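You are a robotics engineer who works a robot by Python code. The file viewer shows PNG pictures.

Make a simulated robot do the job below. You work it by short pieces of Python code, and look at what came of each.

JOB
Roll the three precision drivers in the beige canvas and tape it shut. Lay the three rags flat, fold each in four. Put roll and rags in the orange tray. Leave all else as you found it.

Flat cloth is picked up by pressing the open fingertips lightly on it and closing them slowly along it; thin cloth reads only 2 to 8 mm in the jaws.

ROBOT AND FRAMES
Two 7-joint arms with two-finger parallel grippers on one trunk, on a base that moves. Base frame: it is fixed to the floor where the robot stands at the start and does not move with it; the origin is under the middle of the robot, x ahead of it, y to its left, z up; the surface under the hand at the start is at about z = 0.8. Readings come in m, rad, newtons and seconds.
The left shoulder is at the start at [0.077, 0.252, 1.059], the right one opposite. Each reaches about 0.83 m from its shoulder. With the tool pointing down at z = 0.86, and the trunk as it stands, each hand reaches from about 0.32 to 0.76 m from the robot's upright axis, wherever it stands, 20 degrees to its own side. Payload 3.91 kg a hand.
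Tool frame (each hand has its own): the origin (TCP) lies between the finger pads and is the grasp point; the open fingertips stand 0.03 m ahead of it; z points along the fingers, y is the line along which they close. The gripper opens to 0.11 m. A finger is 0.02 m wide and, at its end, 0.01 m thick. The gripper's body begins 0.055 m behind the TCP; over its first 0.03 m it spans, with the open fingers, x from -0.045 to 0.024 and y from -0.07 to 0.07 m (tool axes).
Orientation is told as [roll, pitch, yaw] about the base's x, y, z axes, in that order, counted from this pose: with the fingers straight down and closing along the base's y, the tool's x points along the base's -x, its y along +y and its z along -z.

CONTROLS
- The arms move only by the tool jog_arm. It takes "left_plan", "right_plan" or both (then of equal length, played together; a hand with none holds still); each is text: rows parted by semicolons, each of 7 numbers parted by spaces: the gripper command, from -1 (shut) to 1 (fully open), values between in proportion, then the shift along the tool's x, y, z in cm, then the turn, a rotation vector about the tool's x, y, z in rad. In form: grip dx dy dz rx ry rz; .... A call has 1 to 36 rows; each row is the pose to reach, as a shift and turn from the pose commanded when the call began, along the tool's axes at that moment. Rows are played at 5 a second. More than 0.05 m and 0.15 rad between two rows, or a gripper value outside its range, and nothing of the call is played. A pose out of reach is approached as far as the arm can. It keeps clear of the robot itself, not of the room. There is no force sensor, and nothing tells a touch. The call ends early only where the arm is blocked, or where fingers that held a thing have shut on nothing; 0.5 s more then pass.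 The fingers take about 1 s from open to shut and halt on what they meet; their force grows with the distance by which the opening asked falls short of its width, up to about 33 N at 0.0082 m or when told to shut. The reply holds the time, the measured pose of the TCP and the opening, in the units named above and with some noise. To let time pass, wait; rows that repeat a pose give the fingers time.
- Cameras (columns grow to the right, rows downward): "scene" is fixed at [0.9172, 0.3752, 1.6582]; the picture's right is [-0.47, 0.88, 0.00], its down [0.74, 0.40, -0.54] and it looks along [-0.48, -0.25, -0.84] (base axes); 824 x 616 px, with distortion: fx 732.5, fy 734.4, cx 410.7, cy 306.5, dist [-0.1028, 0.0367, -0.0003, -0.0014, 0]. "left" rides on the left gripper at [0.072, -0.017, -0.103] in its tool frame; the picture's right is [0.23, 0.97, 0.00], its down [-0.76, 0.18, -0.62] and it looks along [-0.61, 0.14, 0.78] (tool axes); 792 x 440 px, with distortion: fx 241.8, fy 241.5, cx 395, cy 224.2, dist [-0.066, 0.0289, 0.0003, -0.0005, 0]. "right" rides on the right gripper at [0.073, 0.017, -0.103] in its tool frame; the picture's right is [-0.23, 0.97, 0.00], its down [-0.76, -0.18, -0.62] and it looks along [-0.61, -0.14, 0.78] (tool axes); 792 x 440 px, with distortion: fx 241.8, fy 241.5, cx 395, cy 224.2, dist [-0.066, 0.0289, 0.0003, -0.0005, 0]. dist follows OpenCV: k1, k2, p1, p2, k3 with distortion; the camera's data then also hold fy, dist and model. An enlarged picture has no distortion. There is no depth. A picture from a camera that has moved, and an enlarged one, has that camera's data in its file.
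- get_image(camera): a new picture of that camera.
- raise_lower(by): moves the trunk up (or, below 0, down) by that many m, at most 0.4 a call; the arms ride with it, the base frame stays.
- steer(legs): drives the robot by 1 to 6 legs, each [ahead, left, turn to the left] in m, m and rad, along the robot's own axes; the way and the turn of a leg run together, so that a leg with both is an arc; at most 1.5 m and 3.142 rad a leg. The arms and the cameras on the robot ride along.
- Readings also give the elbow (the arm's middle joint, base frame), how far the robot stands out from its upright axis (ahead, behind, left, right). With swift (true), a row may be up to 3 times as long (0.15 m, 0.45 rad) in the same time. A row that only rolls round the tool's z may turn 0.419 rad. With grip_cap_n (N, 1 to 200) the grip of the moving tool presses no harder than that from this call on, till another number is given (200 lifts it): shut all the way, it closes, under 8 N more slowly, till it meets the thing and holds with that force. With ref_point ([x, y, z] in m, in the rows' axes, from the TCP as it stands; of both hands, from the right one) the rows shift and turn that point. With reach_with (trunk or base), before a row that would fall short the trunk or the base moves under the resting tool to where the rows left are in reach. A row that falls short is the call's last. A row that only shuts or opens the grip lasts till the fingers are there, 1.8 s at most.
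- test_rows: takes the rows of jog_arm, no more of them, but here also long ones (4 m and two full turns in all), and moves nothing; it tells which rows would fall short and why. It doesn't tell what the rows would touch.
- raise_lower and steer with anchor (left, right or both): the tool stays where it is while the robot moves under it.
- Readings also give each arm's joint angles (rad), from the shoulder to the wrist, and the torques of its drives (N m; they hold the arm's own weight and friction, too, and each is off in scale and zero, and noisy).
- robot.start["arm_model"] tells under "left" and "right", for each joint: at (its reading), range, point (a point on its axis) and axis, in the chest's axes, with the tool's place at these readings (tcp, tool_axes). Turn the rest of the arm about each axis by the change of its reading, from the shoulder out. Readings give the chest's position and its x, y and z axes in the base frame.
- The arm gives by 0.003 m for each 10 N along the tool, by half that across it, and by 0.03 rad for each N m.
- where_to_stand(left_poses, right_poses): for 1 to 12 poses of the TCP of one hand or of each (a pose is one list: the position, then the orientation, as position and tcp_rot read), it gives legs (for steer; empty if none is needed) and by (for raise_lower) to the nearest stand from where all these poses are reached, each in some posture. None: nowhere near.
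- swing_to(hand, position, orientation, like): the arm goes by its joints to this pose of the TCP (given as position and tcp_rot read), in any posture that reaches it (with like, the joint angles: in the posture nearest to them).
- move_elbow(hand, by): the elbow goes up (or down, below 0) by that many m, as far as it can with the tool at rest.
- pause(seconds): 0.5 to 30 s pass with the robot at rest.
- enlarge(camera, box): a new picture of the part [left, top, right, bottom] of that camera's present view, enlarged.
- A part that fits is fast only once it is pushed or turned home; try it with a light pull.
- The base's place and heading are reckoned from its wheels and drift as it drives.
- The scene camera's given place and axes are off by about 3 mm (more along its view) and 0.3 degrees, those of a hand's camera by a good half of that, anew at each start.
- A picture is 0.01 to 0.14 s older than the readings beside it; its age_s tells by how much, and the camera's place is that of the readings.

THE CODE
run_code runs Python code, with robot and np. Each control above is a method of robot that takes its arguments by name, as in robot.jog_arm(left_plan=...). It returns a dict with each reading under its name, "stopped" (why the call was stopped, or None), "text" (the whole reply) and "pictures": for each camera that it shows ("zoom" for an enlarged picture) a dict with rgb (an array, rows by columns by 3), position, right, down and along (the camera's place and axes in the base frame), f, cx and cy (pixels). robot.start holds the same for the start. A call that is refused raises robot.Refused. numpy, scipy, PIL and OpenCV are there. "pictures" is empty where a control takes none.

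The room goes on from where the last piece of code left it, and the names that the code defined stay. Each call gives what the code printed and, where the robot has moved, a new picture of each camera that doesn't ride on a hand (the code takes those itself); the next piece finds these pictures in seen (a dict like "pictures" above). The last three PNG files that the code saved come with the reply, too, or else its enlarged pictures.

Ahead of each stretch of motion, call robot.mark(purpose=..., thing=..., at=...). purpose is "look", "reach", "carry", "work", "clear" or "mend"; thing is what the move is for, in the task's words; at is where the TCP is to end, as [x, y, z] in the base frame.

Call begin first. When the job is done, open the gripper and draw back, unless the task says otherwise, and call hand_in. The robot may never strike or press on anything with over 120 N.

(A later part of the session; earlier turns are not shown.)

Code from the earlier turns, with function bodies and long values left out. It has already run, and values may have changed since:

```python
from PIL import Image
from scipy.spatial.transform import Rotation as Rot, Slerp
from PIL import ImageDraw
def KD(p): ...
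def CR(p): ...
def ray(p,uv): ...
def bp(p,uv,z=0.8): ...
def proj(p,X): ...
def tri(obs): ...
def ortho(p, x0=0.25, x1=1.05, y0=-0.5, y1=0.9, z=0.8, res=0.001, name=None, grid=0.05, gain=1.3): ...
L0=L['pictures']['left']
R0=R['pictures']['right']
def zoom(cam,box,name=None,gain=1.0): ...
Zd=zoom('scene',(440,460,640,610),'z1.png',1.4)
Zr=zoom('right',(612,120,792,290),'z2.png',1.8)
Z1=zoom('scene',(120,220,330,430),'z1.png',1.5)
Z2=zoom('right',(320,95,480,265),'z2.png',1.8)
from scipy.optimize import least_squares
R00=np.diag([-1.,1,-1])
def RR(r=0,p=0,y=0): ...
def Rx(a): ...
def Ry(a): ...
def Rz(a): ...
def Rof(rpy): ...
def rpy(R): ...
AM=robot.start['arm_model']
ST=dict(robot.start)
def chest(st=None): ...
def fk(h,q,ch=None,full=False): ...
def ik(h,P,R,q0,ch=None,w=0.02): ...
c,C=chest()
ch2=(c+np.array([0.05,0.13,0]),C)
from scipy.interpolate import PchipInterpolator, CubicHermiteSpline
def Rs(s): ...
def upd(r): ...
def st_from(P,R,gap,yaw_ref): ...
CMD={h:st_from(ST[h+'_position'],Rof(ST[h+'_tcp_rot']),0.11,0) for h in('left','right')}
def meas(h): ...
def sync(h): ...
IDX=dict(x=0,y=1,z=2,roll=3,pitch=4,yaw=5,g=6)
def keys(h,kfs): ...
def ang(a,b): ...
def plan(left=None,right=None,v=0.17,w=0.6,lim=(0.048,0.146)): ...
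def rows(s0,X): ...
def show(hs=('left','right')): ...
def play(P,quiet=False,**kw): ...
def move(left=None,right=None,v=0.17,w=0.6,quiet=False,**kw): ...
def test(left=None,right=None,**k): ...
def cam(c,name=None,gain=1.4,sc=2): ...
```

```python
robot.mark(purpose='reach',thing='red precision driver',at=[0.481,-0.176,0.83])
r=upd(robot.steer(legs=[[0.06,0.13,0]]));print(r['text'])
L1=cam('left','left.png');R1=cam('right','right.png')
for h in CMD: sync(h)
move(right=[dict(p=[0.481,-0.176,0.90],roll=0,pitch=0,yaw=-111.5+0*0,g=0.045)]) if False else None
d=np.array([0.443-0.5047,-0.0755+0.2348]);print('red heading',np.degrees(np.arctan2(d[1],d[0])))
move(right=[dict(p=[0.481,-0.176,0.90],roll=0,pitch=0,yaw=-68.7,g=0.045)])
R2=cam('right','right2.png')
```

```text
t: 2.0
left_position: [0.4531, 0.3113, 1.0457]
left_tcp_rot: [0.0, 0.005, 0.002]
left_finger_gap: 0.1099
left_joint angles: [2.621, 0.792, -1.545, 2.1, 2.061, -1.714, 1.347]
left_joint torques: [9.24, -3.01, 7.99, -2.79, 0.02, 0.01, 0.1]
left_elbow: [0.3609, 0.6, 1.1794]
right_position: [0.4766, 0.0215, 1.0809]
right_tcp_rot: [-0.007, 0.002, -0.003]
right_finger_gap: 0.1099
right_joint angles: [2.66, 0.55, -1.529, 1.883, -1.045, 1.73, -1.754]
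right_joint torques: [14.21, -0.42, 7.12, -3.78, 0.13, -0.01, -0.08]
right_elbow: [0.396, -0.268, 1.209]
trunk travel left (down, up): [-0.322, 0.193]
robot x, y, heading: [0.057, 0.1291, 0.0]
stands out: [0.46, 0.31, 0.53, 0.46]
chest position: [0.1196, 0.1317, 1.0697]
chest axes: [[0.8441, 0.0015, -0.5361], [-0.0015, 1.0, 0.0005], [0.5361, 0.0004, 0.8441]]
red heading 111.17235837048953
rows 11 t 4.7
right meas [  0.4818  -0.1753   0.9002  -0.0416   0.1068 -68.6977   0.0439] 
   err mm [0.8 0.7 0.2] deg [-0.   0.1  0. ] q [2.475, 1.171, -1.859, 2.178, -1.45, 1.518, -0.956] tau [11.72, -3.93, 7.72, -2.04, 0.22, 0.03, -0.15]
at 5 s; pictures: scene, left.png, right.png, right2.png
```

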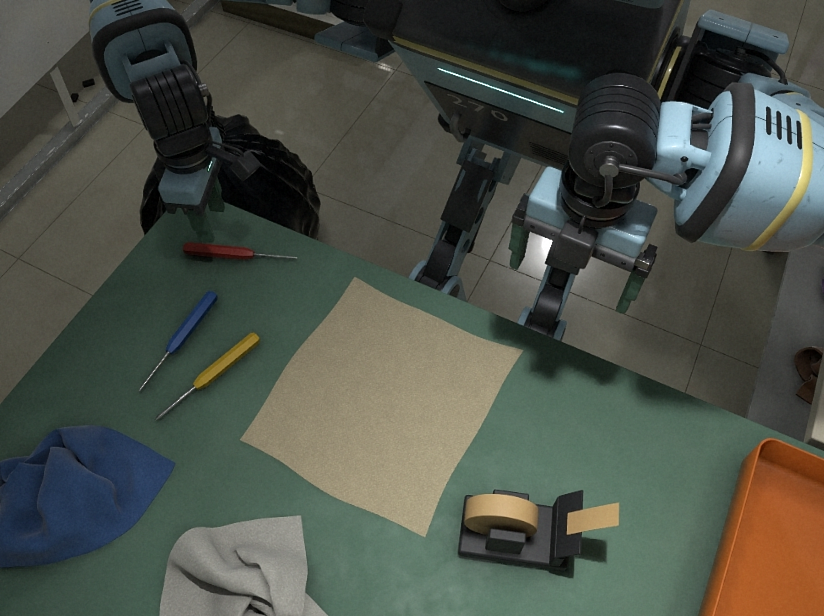

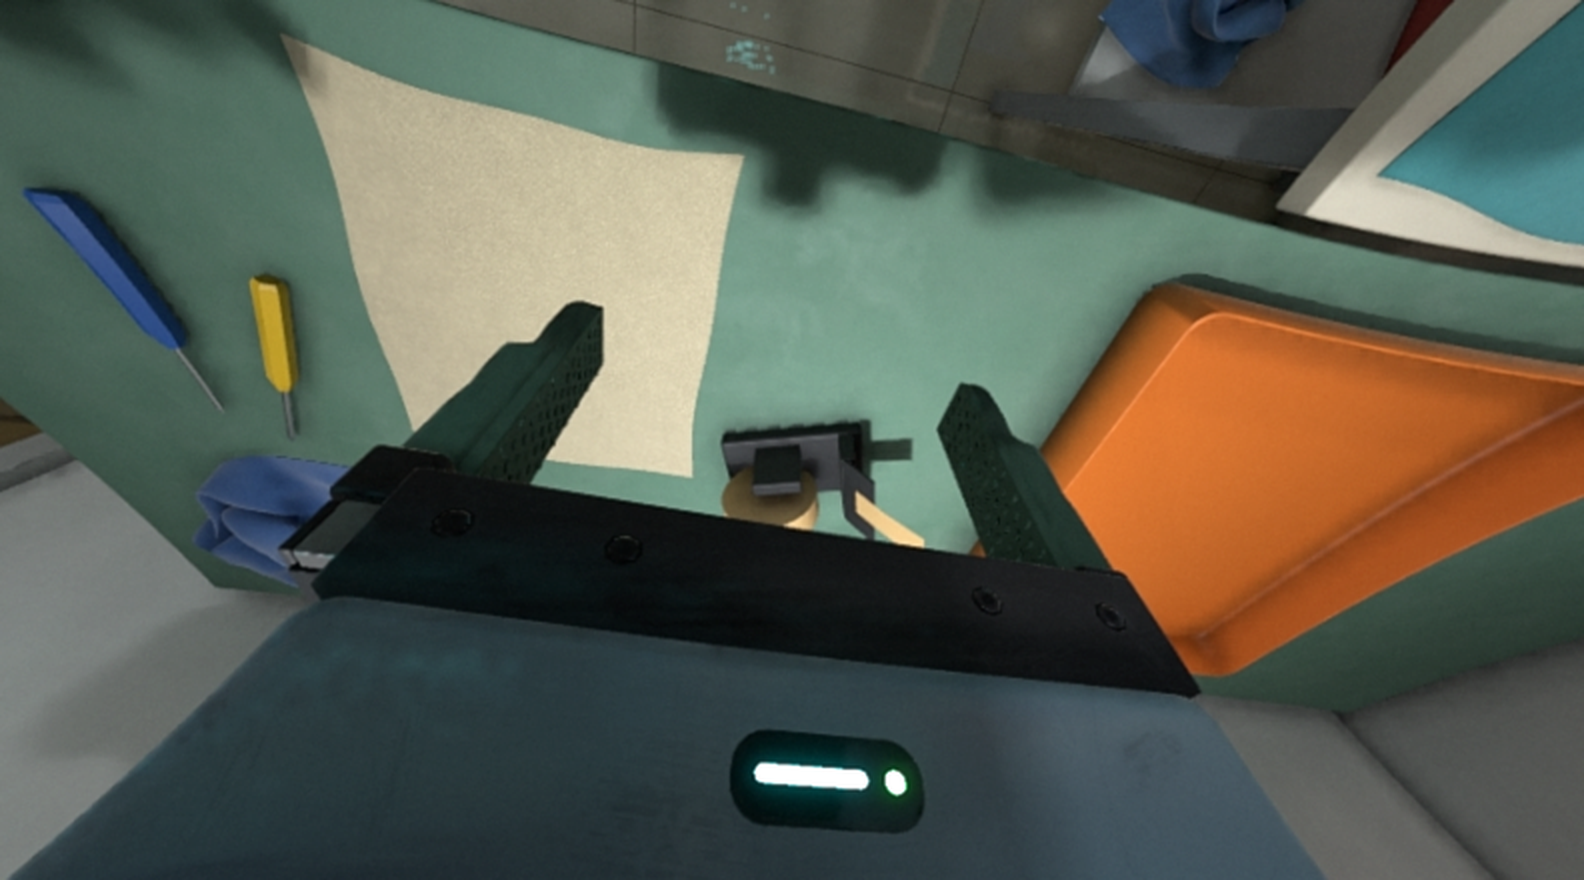

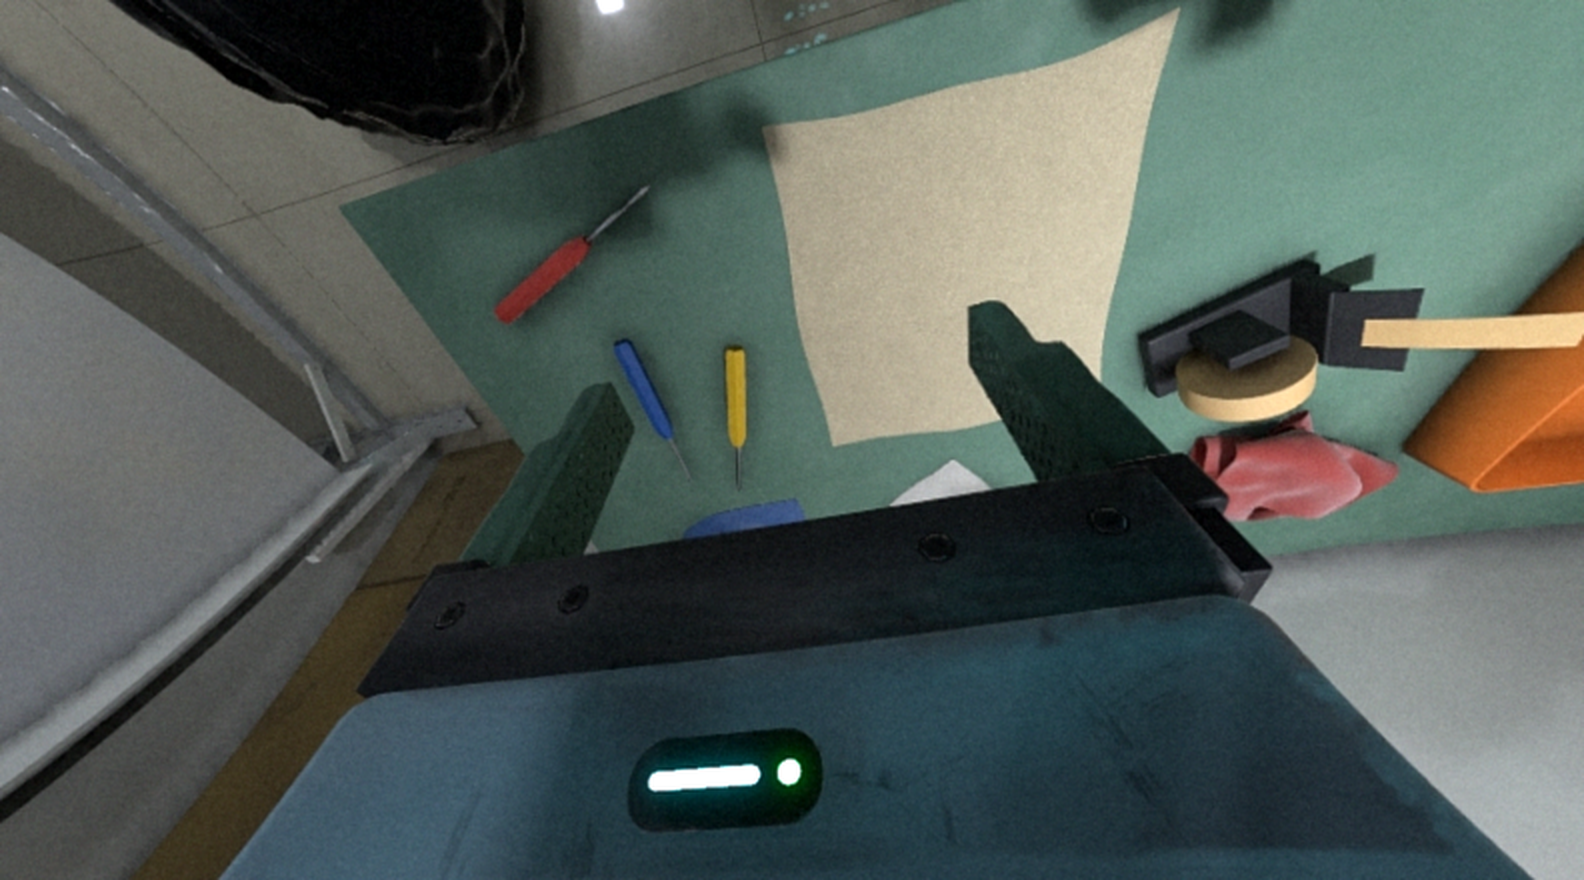

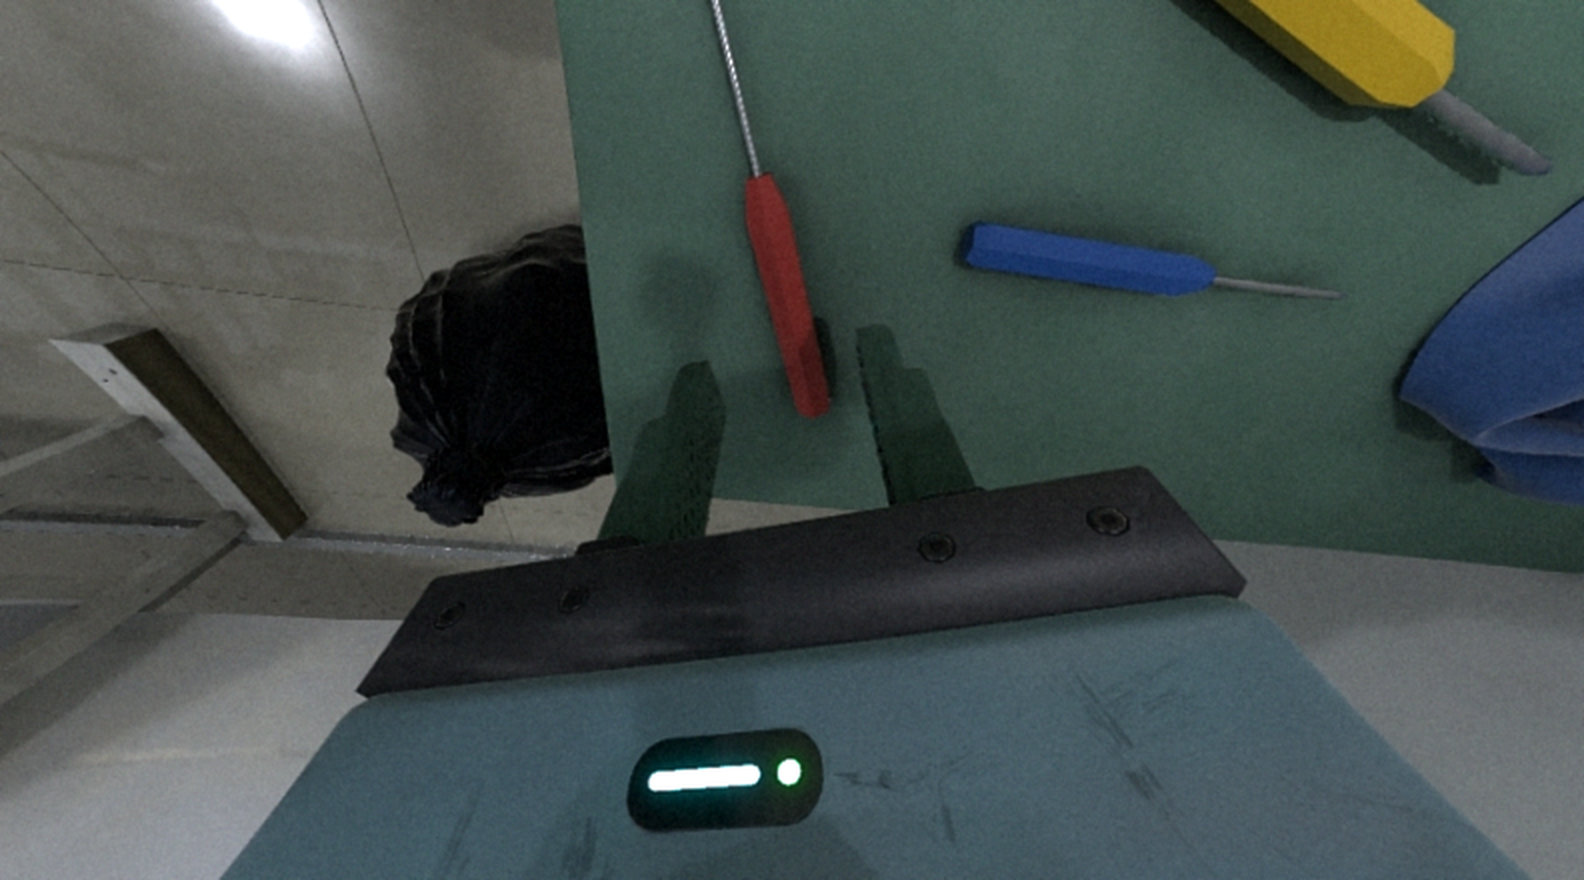

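```python
def H(u,v): return ((u+0.5)/2-0.5,(v+0.5)/2-0.5)
print('red collar',tri([(R1,H(589,238)),(R2,H(758,176))]),bp(R2,H(758,176),0.807),bp(Z2,(365,116),0.807))
print('red butt',tri([(R1,H(500,318)),(R2,H(813,410))]),bp(R2,H(813,410),0.807))
print('blue tip',tri([(R1,H(691,478)),(R2,H(1341,296)),(L1,H(223,411))]),bp(R2,H(1341,296),0.807))
print('blue collar',tri([(R1,H(670,438)),(R2,H(1215,281)),(L1,H(178,347))]),bp(R2,H(1215,281),0.807))
print('yel tip',tri([(R1,H(739,490)),(R2,H(1550,171)),(L1,H(293,437))]))
print('c nr',tri([(R1,H(762,128)),(L1,H(281,33))]),tri([(L0,H(541,209)),(L1,H(281,33))]),tri([(R0,H(963,174)),(R1,H(762,128))]))
print('c nl',tri([(R1,H(1180,7)),(L1,H(743,155))]),tri([(L0,H(906,291)),(L1,H(743,155))]),tri([(R0,H(1399,57)),(R1,H(1180,7))]))
print('c fl',bp(L1,H(692,476),0.799),'c fr',bp(R1,H(833,446),0.799))
print('tape out near',tri([(Zd,(720,174)),(L1,H(923,540)),(R1,H(1584,313))]))
print('tape out far',tri([(Zd,(720,266)),(R1,H(1578,345))]))
print('tape in near',tri([(L1,H(859,490)),(R1,H(1366,320))]))
ortho(L1,0.35,0.85,-0.25,0.85,z=0.799,name='o1.png');ortho(R2,0.38,0.8,-0.32,0.0,z=0.807,res=0.0005,name='o2.png',grid=0.02)
```

```text
red collar (array([ 0.4635, -0.1326,  0.8082]), [0.0002, 0.0002]) [ 0.4632 -0.1329  0.807 ] [ 0.4669 -0.1355  0.807 ]
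red butt (array([ 0.4936, -0.2051,  0.8486]), [0.0014, 0.0014]) [ 0.5005 -0.2311  0.807 ]
blue tip (array([ 0.7186, -0.1428,  0.8019]), [0.0045, 0.0018, 0.003]) [ 0.7134 -0.1402  0.807 ]
blue collar (array([ 0.6591, -0.1441,  0.8027]), [0.0023, 0.0016, 0.0012]) [ 0.6561 -0.1419  0.807 ]
yel tip (array([ 0.7413, -0.097 ,  0.8031]), [0.003, 0.002, 0.0021])
c nr (array([0.4283, 0.0116, 0.7942]), [0.0009, 0.0009]) (array([0.429 , 0.0148, 0.7986]), [0.0004, 0.0004]) (array([0.4273, 0.0117, 0.7976]), [0.0001, 0.0001])
c nl (array([0.4264, 0.2745, 0.7948]), [0.0009, 0.0009]) (array([0.4267, 0.2748, 0.8015]), [0.0003, 0.0003]) (array([0.4263, 0.2713, 0.7987]), [0.0011, 0.0011])
c fl [0.7054 0.2734 0.799 ] c fr [0.7083 0.0094 0.799 ]
tape out near (array([0.6149, 0.4499, 0.9194]), [0.0077, 0.0033, 0.0056])
tape out far (array([0.6358, 0.4606, 0.9183]), [0.005, 0.005])
tape in near (array([0.6344, 0.4126, 0.8582]), [0.0004, 0.0004])
at 5 s; pictures: o1.png, o2.png
```

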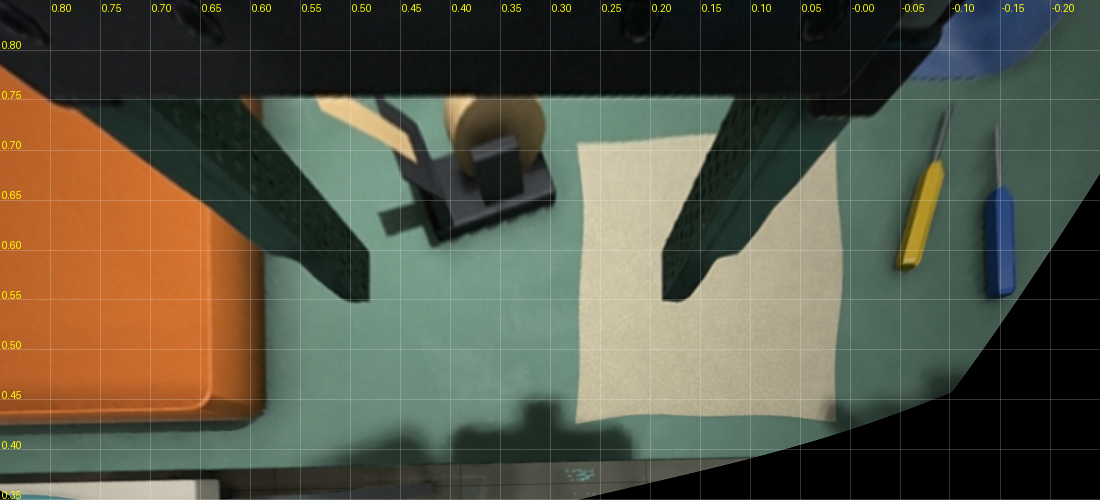

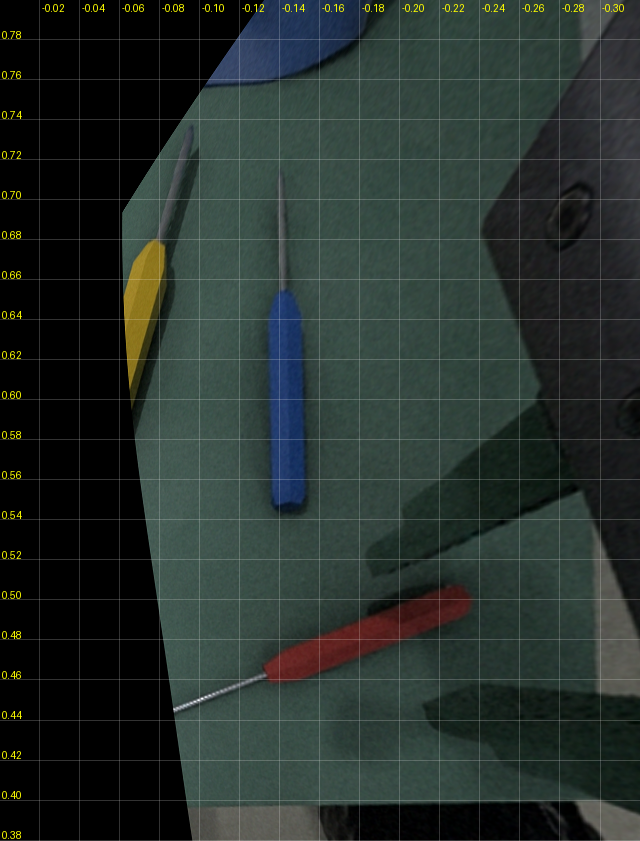

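```python
move(right=[dict(p=[0.480,-0.177,0.832],yaw=-69.5,g=0.04,v=0.09),dict(g=0.0,t=0.8)])
gr=cam('right','right.png')
robot.mark(purpose='carry',thing='red precision driver',at=[0.528,0.12,0.835])
assert 0.009<ST['right_finger_gap']<0.022
move(right=[dict(p=[0.484,-0.15,0.875]),dict(p=[0.524,0.09,0.875],yaw=-90),dict(p=[0.528,0.12,0.845])])
R3=cam('right','right2.png');L3=cam('left')
ortho(R3,0.40,0.74,-0.02,0.3,z=0.799,res=0.0005,name='o2.png',grid=0.02)
```

```text
rows 8 t 7.4
right meas [  0.4808  -0.1759   0.8319  -0.0798   0.2148 -69.6145   0.    ] 
   err mm [ 0.8  1.1 -0.1] deg [-0.1  0.2 -0.1] q [2.365, 1.161, -1.958, 2.18, -1.597, 1.375, -0.922] tau [11.79, -2.48, 7.46, -0.95, 0.15, 0.05, -0.09]
Traceback (most recent call last):
  File "code9", line 5, in <module>
    assert 0.009<ST['right_finger_gap']<0.022
           ^^^^^^^^^^^^^^^^^^^^^^^^^^^^^^^^^^
AssertionError
at 7 s; pictures: scene, right.png
```

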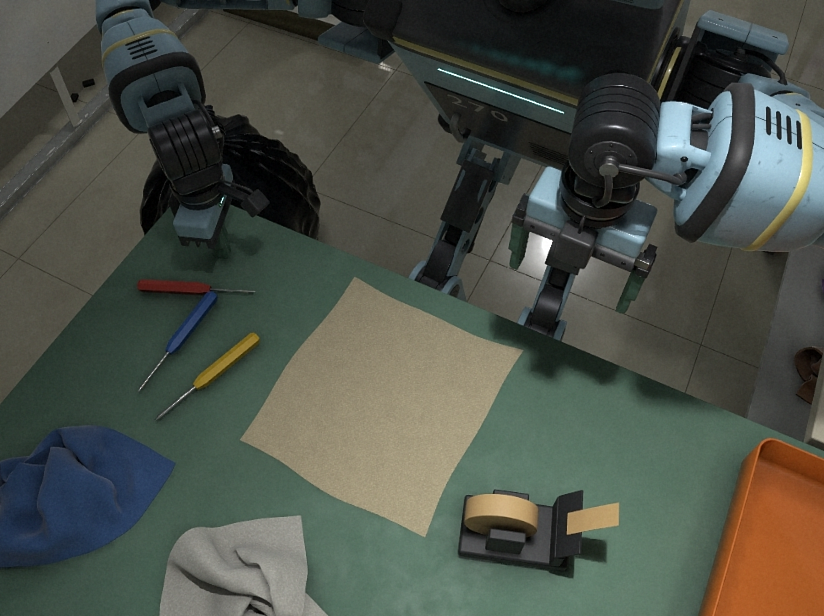

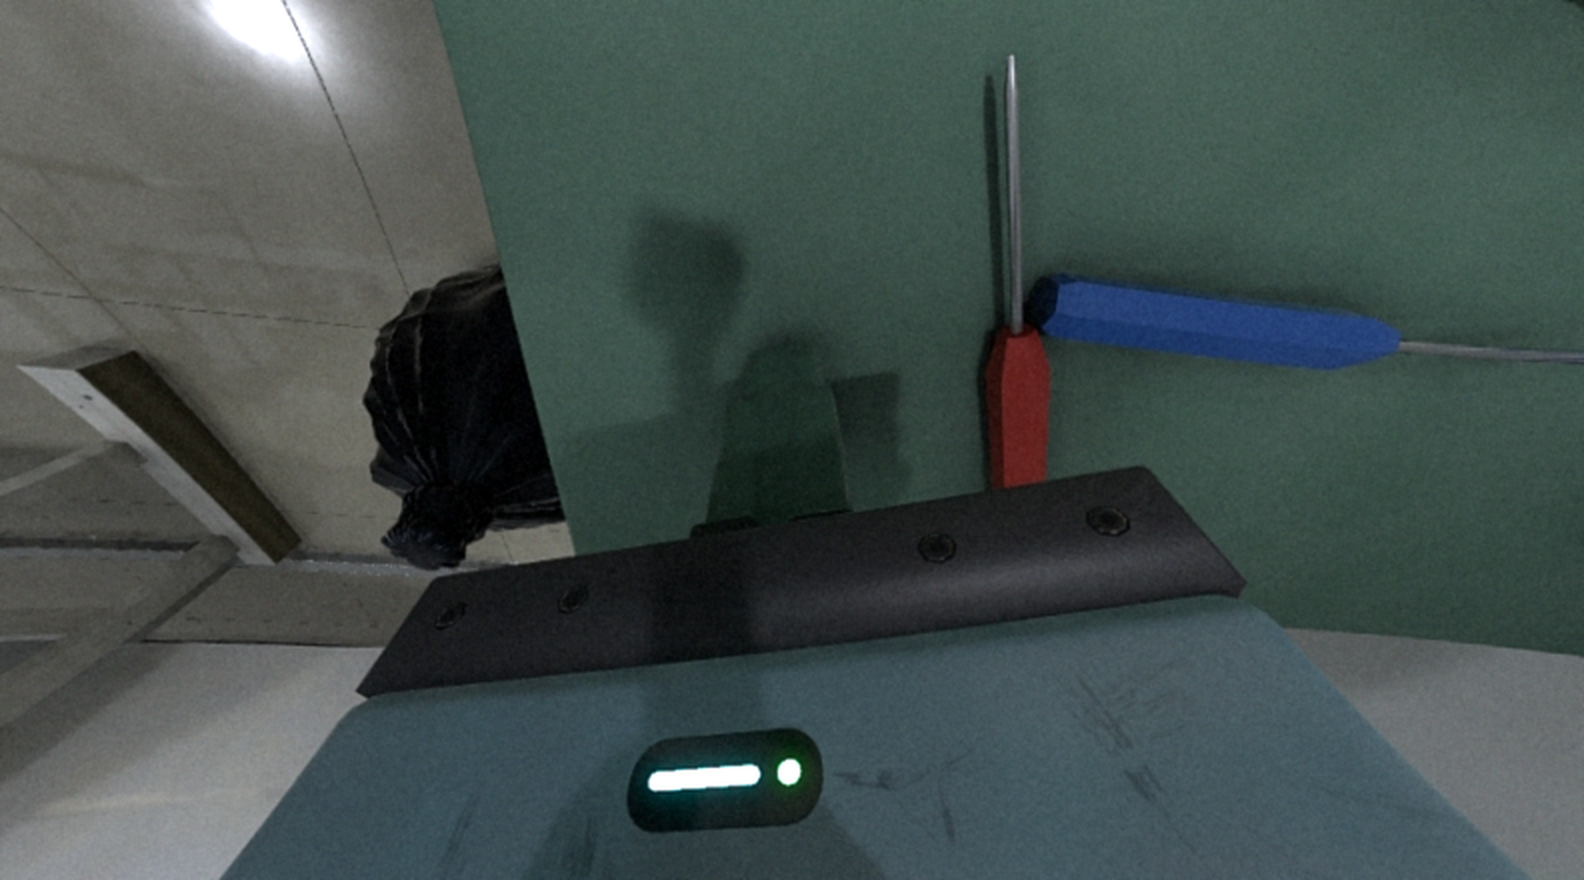

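```python
Za=zoom('scene',(130,190,290,330),'z1.png',2.0)
Zb=zoom('right',(330,140,480,270),'z2.png',3.0)
s=meas('right');Rt=Rs(s)
for nm,p,f in(('z1.png',Za,1),('z2.png',Zb,1)):
    I=Image.open(nm);d=ImageDraw.Draw(I)
    for zz,c in((0.03,'red'),(0.0,'yellow')):
        pts=[s[:3]+Rt@np.array([a,b,zz]) for a,b in((0.01,0.01),(0.01,-0.01),(-0.01,-0.01),(-0.01,0.01),(0.01,0.01))]
        d.line([tuple(u) for u in proj(p,np.array(pts))],fill=c)
    I.save(nm)
print('red tip',tri([(gr,H(1011,57)),(seen['scene'],(254,292))]),bp(gr,H(1011,57),0.805))
print('blue collar',tri([(gr,H(1399,346)),(R2,H(1215,281))]),tri([(gr,H(1399,346)),(R1,H(670,438))]))
print('blue butt',tri([(gr,H(1042,305)),(R2,H(970,245))]))
```

```text
red tip (array([ 0.5166, -0.0912,  0.8038]), [0.0016, 0.0016]) [ 0.5172 -0.0925  0.805 ]
blue collar (array([ 0.6535, -0.141 ,  0.8098]), [0.0004, 0.0004]) (array([ 0.6525, -0.1412,  0.8113]), [0.001, 0.001])
blue butt (array([ 0.5518, -0.1464,  0.7984]), [0.0001, 0.0001])
at 7 s; pictures: z1.png, z2.png
```

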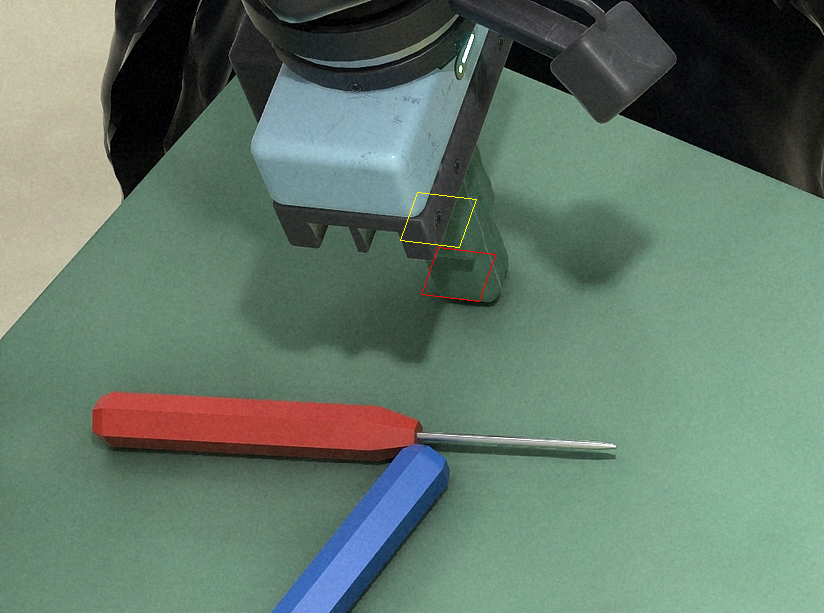

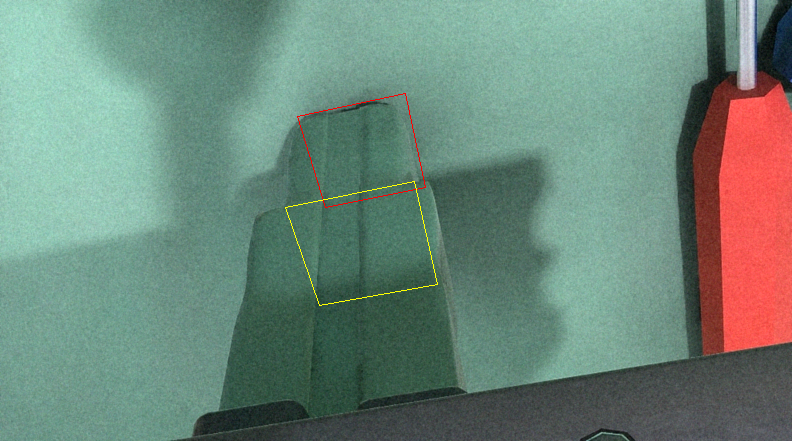

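```python
a=bp(gr,H(1017,333),0.805);b=bp(gr,H(1011,57),0.805);print(a,b)
ab=bp(Za,(418,437),0.805);bb=bp(Za,(98,421),0.805);tb=bp(Za,(615,446),0.805);print(ab,bb,tb)
dirr=(tb-bb)/np.linalg.norm(tb-bb);hd=np.degrees(np.arctan2(dirr[1],dirr[0]));gp=a-0.045*dirr;print(hd,gp)
def jac(h,q=None):
    q=np.array(ST[h+'_joint angles']) if q is None else q
    P,Rt=fk(h,q);J=np.zeros((3,7))
    for i in range(7):
        dq=q.copy();dq[i]+=1e-4;J[:,i]=(fk(h,dq)[0]-P)/1e-4
    return J
def avg(h,n=4):
    T=[];Pp=[]
    for i in range(n):
        upd(robot.get_image(camera=h));T.append(ST[h+'_joint torques']);Pp.append(ST[h+'_position'])
    return np.mean(T,0),np.mean(Pp,0)
robot.mark(purpose='mend',thing='red precision driver',at=[gp[0],gp[1],0.828])
move(right=[dict(p=[0.495,-0.18,0.868],g=0.015),dict(p=[gp[0]-0.004,gp[1],0.868],yaw=hd-180,g=0.036),dict(p=[gp[0],gp[1],0.833],v=0.06)])
t0,p0=avg('right');print(t0,p0)
move(right=[dict(z=0.827,t=0.6)])
t1,p1=avg('right');print(t1,p1,jac('right')[2])
g2=cam('right','right.png',2.0)
```

```text
[ 0.5443 -0.1534  0.805 ] [ 0.5172 -0.0925  0.805 ]
[ 0.5423 -0.1464  0.805 ] [ 0.5864 -0.2422  0.805 ] [ 0.5151 -0.088   0.805 ]
114.80747984544992 [ 0.5632 -0.1942  0.805 ]
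rows 7 t 9.2
right meas [  0.5644  -0.1938   0.8325  -0.0155   0.3082 -65.3169   0.0365] 
   err mm [ 1.2  0.4 -0.5] deg [-0.   0.3 -0.1] q [2.325, 1.021, -1.923, 1.841, -1.522, 1.365, -1.204] tau [14.33, -2.45, 8.27, -1.53, 0.08, -0.03, -0.1]
[14.33 -2.45  8.27 -1.53  0.08 -0.03 -0.1 ] [ 0.5644 -0.1938  0.8325]
rows 3 t 9.9
right meas [  0.5643  -0.193    0.8287  -0.0718   0.1562 -65.3173   0.0365] 
   err mm [1.1 1.2 1.7] deg [-0.1  0.2 -0.1] q [2.316, 1.019, -1.923, 1.84, -1.531, 1.356, -1.201] tau [12.14, -2.5, 6.85, -1.42, 0.1, -0.16, -0.05]
[12.14 -2.5   6.85 -1.42  0.1  -0.16 -0.05] [ 0.5643 -0.193   0.8287] [ 0.4273 -0.0131  0.3255 -0.018   0.0002  0.0004  0.    ]
at 10 s; pictures: scene, right.png
```

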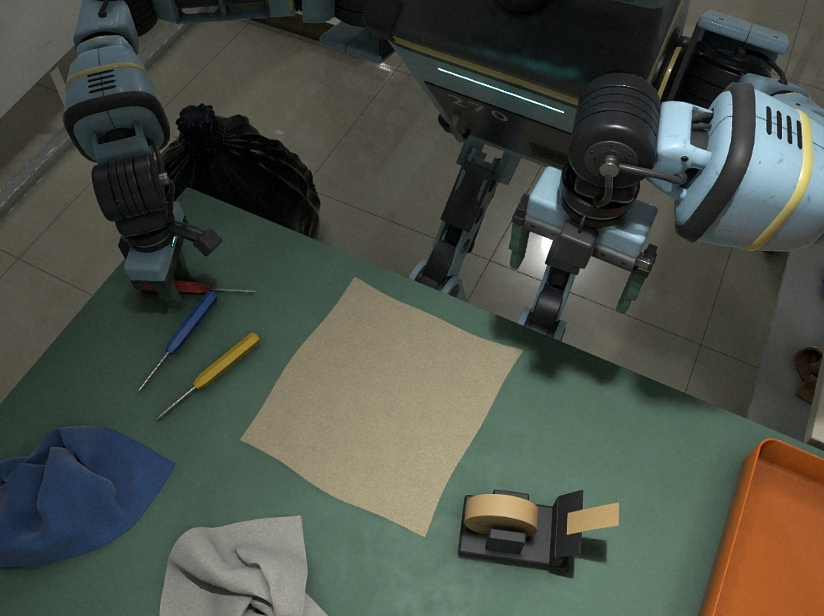

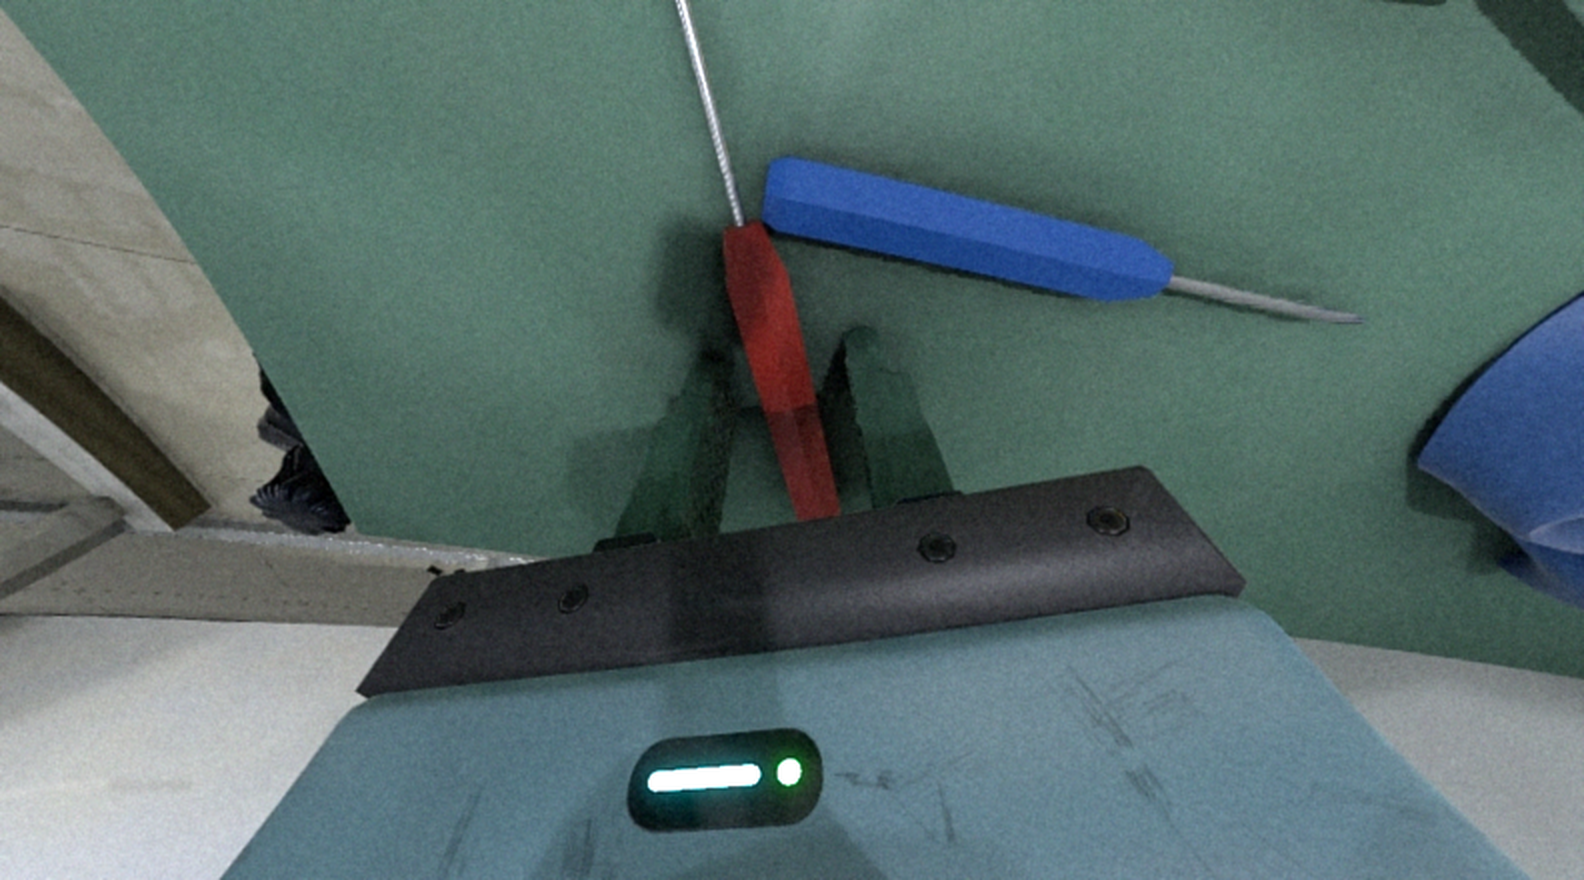

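```python
move(right=[dict(z=0.8285,g=0.026,t=0.4),dict(g=0.0,t=1.2)],grip_cap_n=7)
g3=cam('right','right.png',2.0)
```

```text
rows 8 t 13.2
right meas [  0.564   -0.1935   0.8287  -0.056   -0.1521 -65.2024   0.0173] 
   err mm [0.8 0.7 0.2] deg [-0.1 -0.2 -0. ] q [2.314, 1.025, -1.922, 1.847, -1.536, 1.354, -1.199] tau [14.46, -1.43, 7.88, -1.56, 0.09, 0.15, -0.1]
at 13 s; pictures: scene, right.png
```

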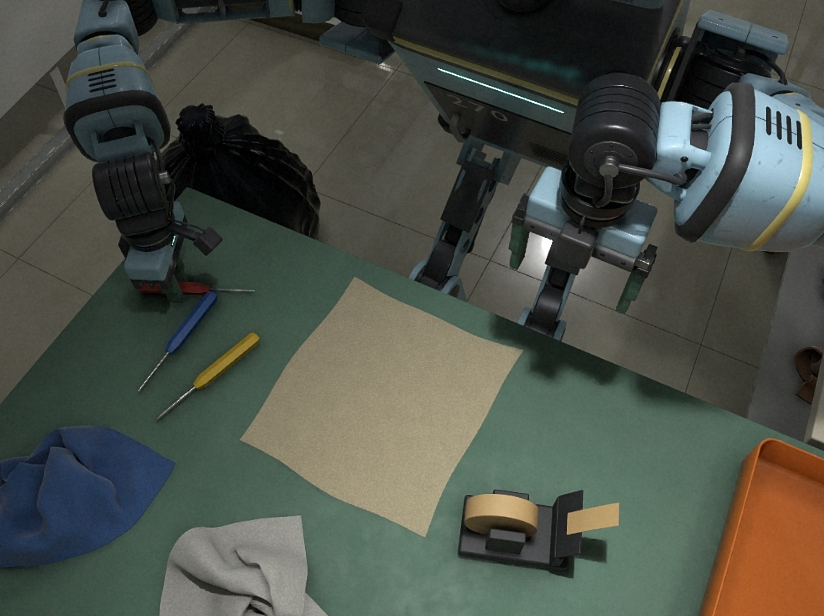

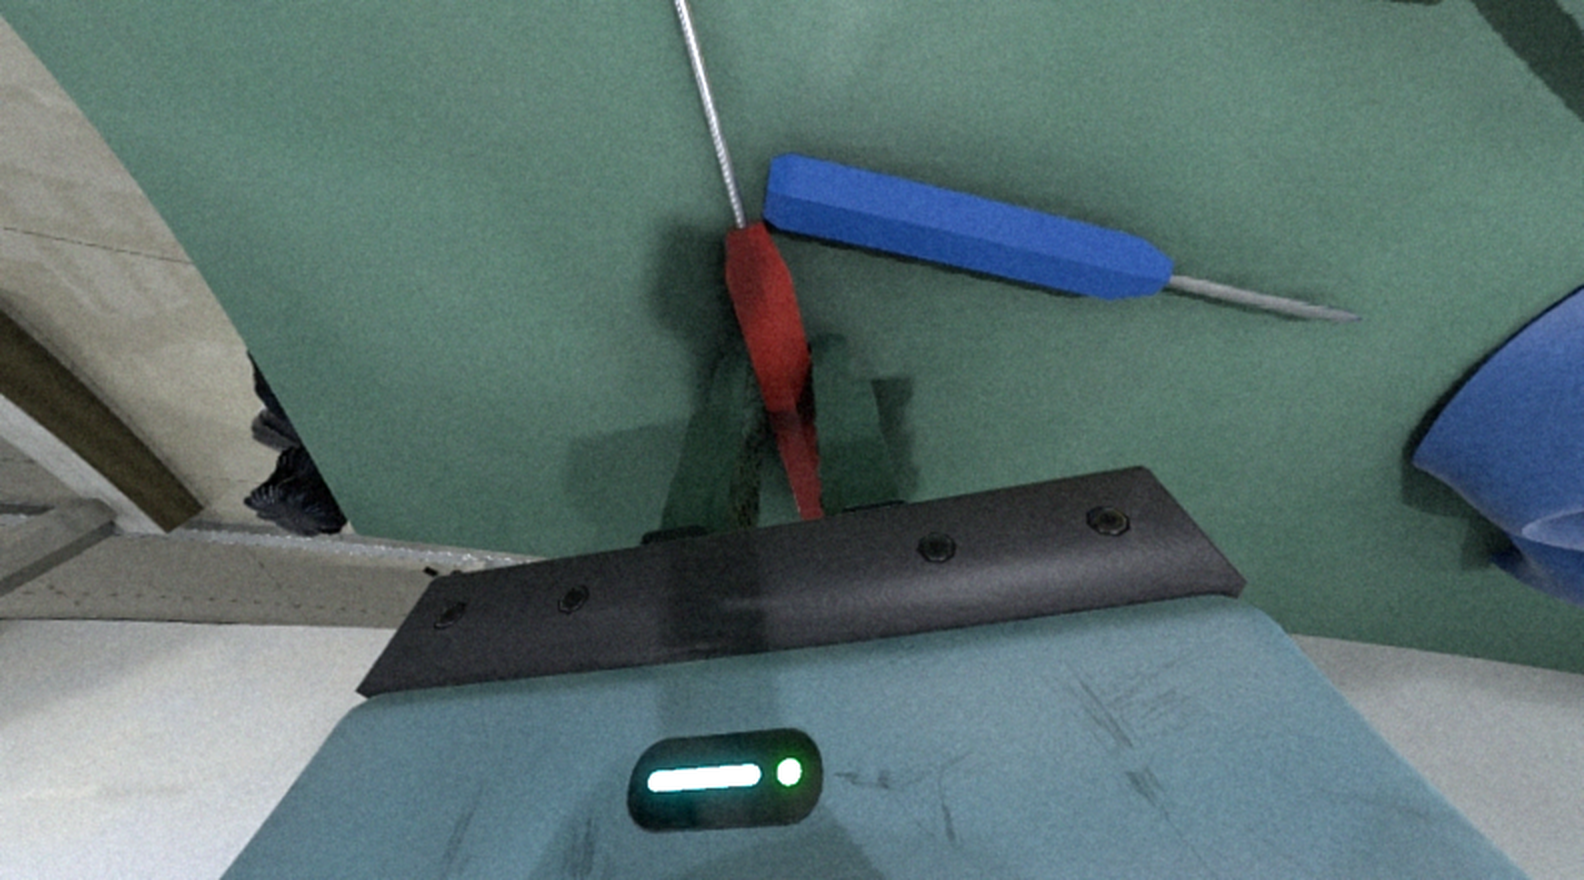

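```python
robot.mark(purpose='carry',thing='red precision driver',at=[0.528,0.12,0.832])
move(right=[dict(p=[0.562,-0.19,0.862],v=0.08),dict(p=[0.533,0.085,0.872],yaw=-89),dict(p=[0.527,0.119,0.845],yaw=-90,v=0.1)])
R3=cam('right','right2.png');L3=cam('left')
ortho(R3,0.40,0.74,-0.02,0.3,z=0.80,res=0.0005,name='o2.png',grid=0.02)
```

```text
rows 15 t 16.7
right meas [  0.5286   0.12     0.8448   0.0002  -0.1146 -89.8971   0.0173] 
   err mm [ 1.6  1.  -0.2] deg [ 0.  -0.1  0.1] q [2.304, 0.251, -1.834, 1.74, -1.447, 1.328, -0.117] tau [17.59, 0.84, 8.26, -1.69, 0.14, -0.01, -0.13]
at 17 s; pictures: scene, right2.png, o2.png
```

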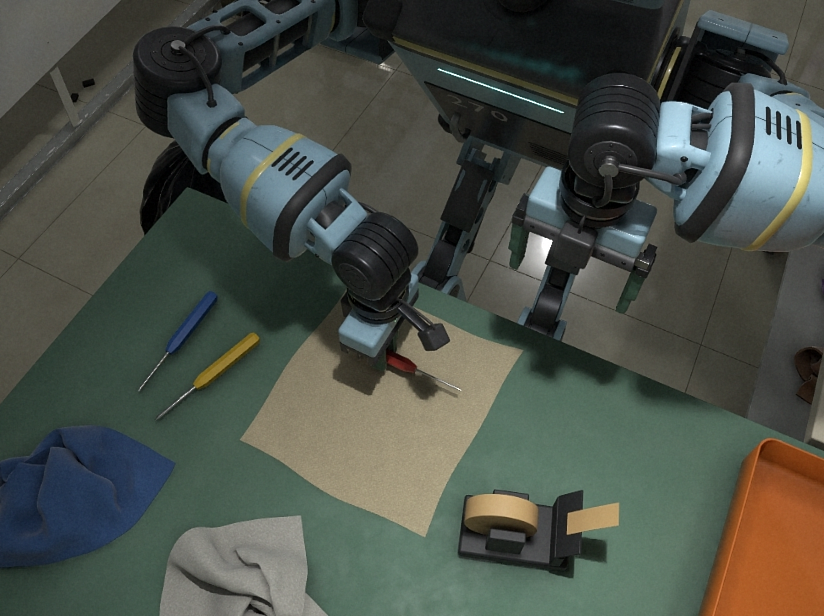

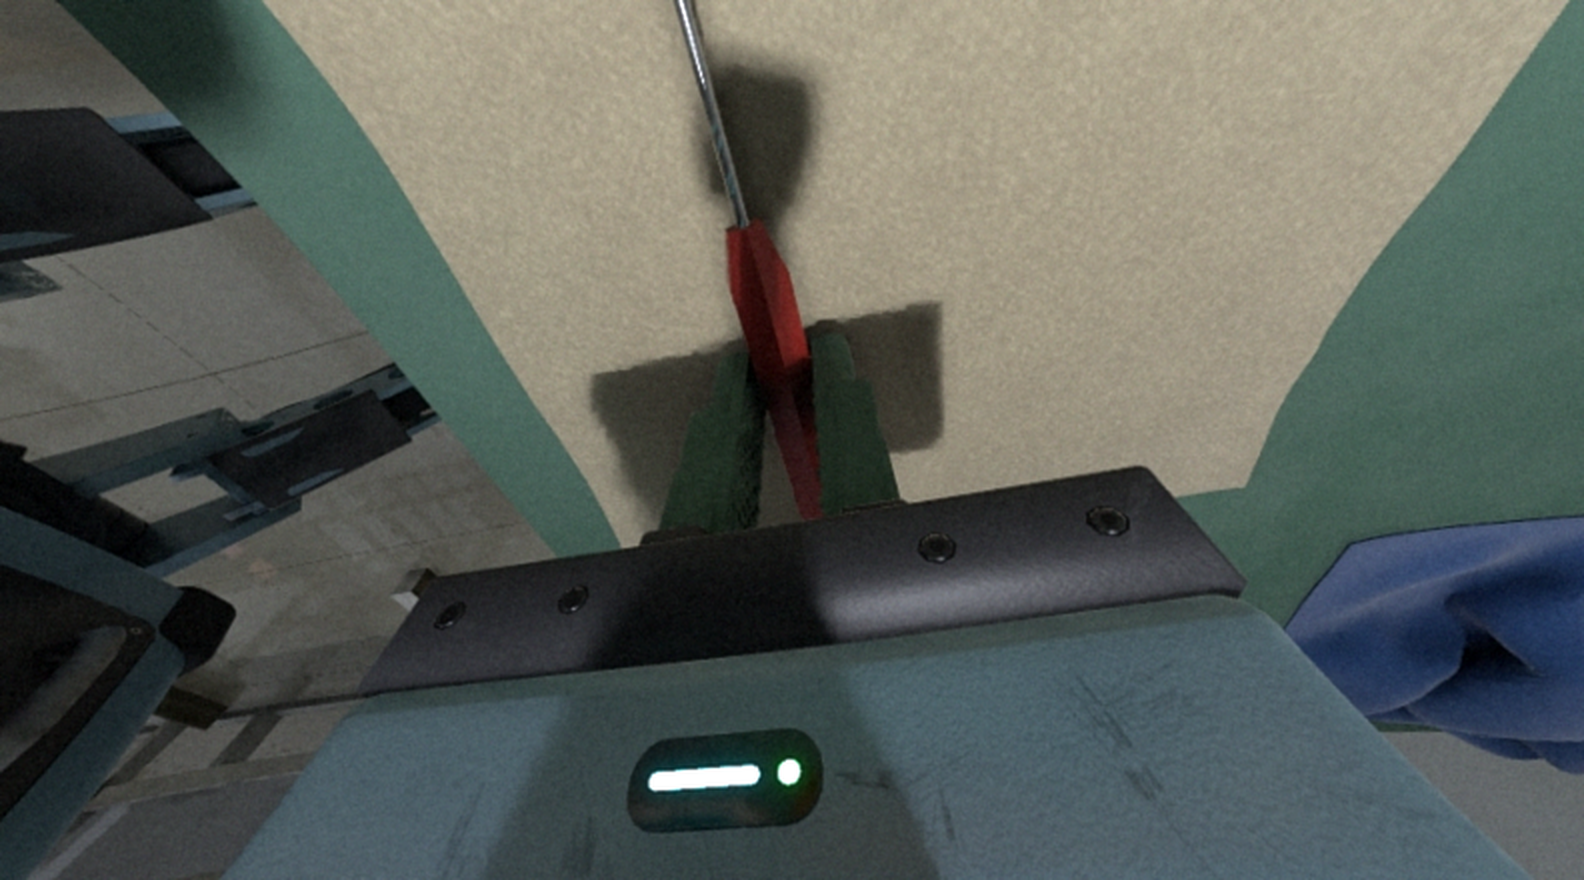

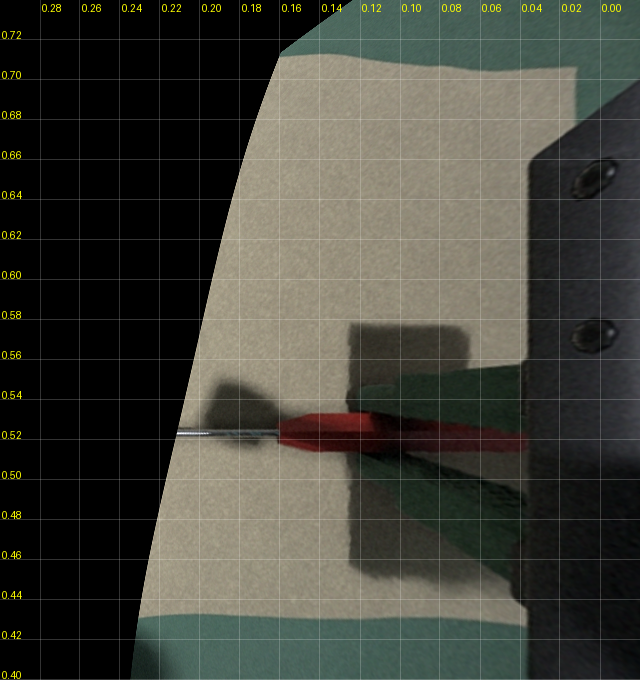

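```python
move(right=[dict(z=0.832,t=0.6),dict(g=0.027,t=0.4)],quiet=True)
print(meas('right'),ST['right_joint torques'])
robot.mark(purpose='reach',thing='yellow precision driver',at=[0.634,-0.068,0.829])
move(right=[dict(z=0.868,v=0.1),dict(p=[0.632,-0.067,0.872],yaw=-195.3,g=0.038)])
R4=cam('right','right2.png')
ortho(R4,0.45,0.80,-0.2,0.15,z=0.807,res=0.0005,name='o2.png',grid=0.02)
```

```text
[  0.5278   0.1198   0.832    0.0002  -0.1146 -89.8971   0.0271] [17.85, 0.28, 8.11, -1.86, 0.15, 0.05, -0.1]
rows 20 t 22.4
right meas [   0.6325   -0.0667    0.8716    0.1656   -0.0459 -195.5039    0.0362] 
   err mm [ 0.5  0.3 -0.4] deg [ 0.2 -0.  -0.2] q [2.405, 0.597, -1.962, 1.56, -1.34, 1.339, 1.164] tau [18.29, -1.05, 7.86, -2.49, 0.08, 0.07, -0.09]
at 22 s; pictures: scene, right2.png, o2.png
```

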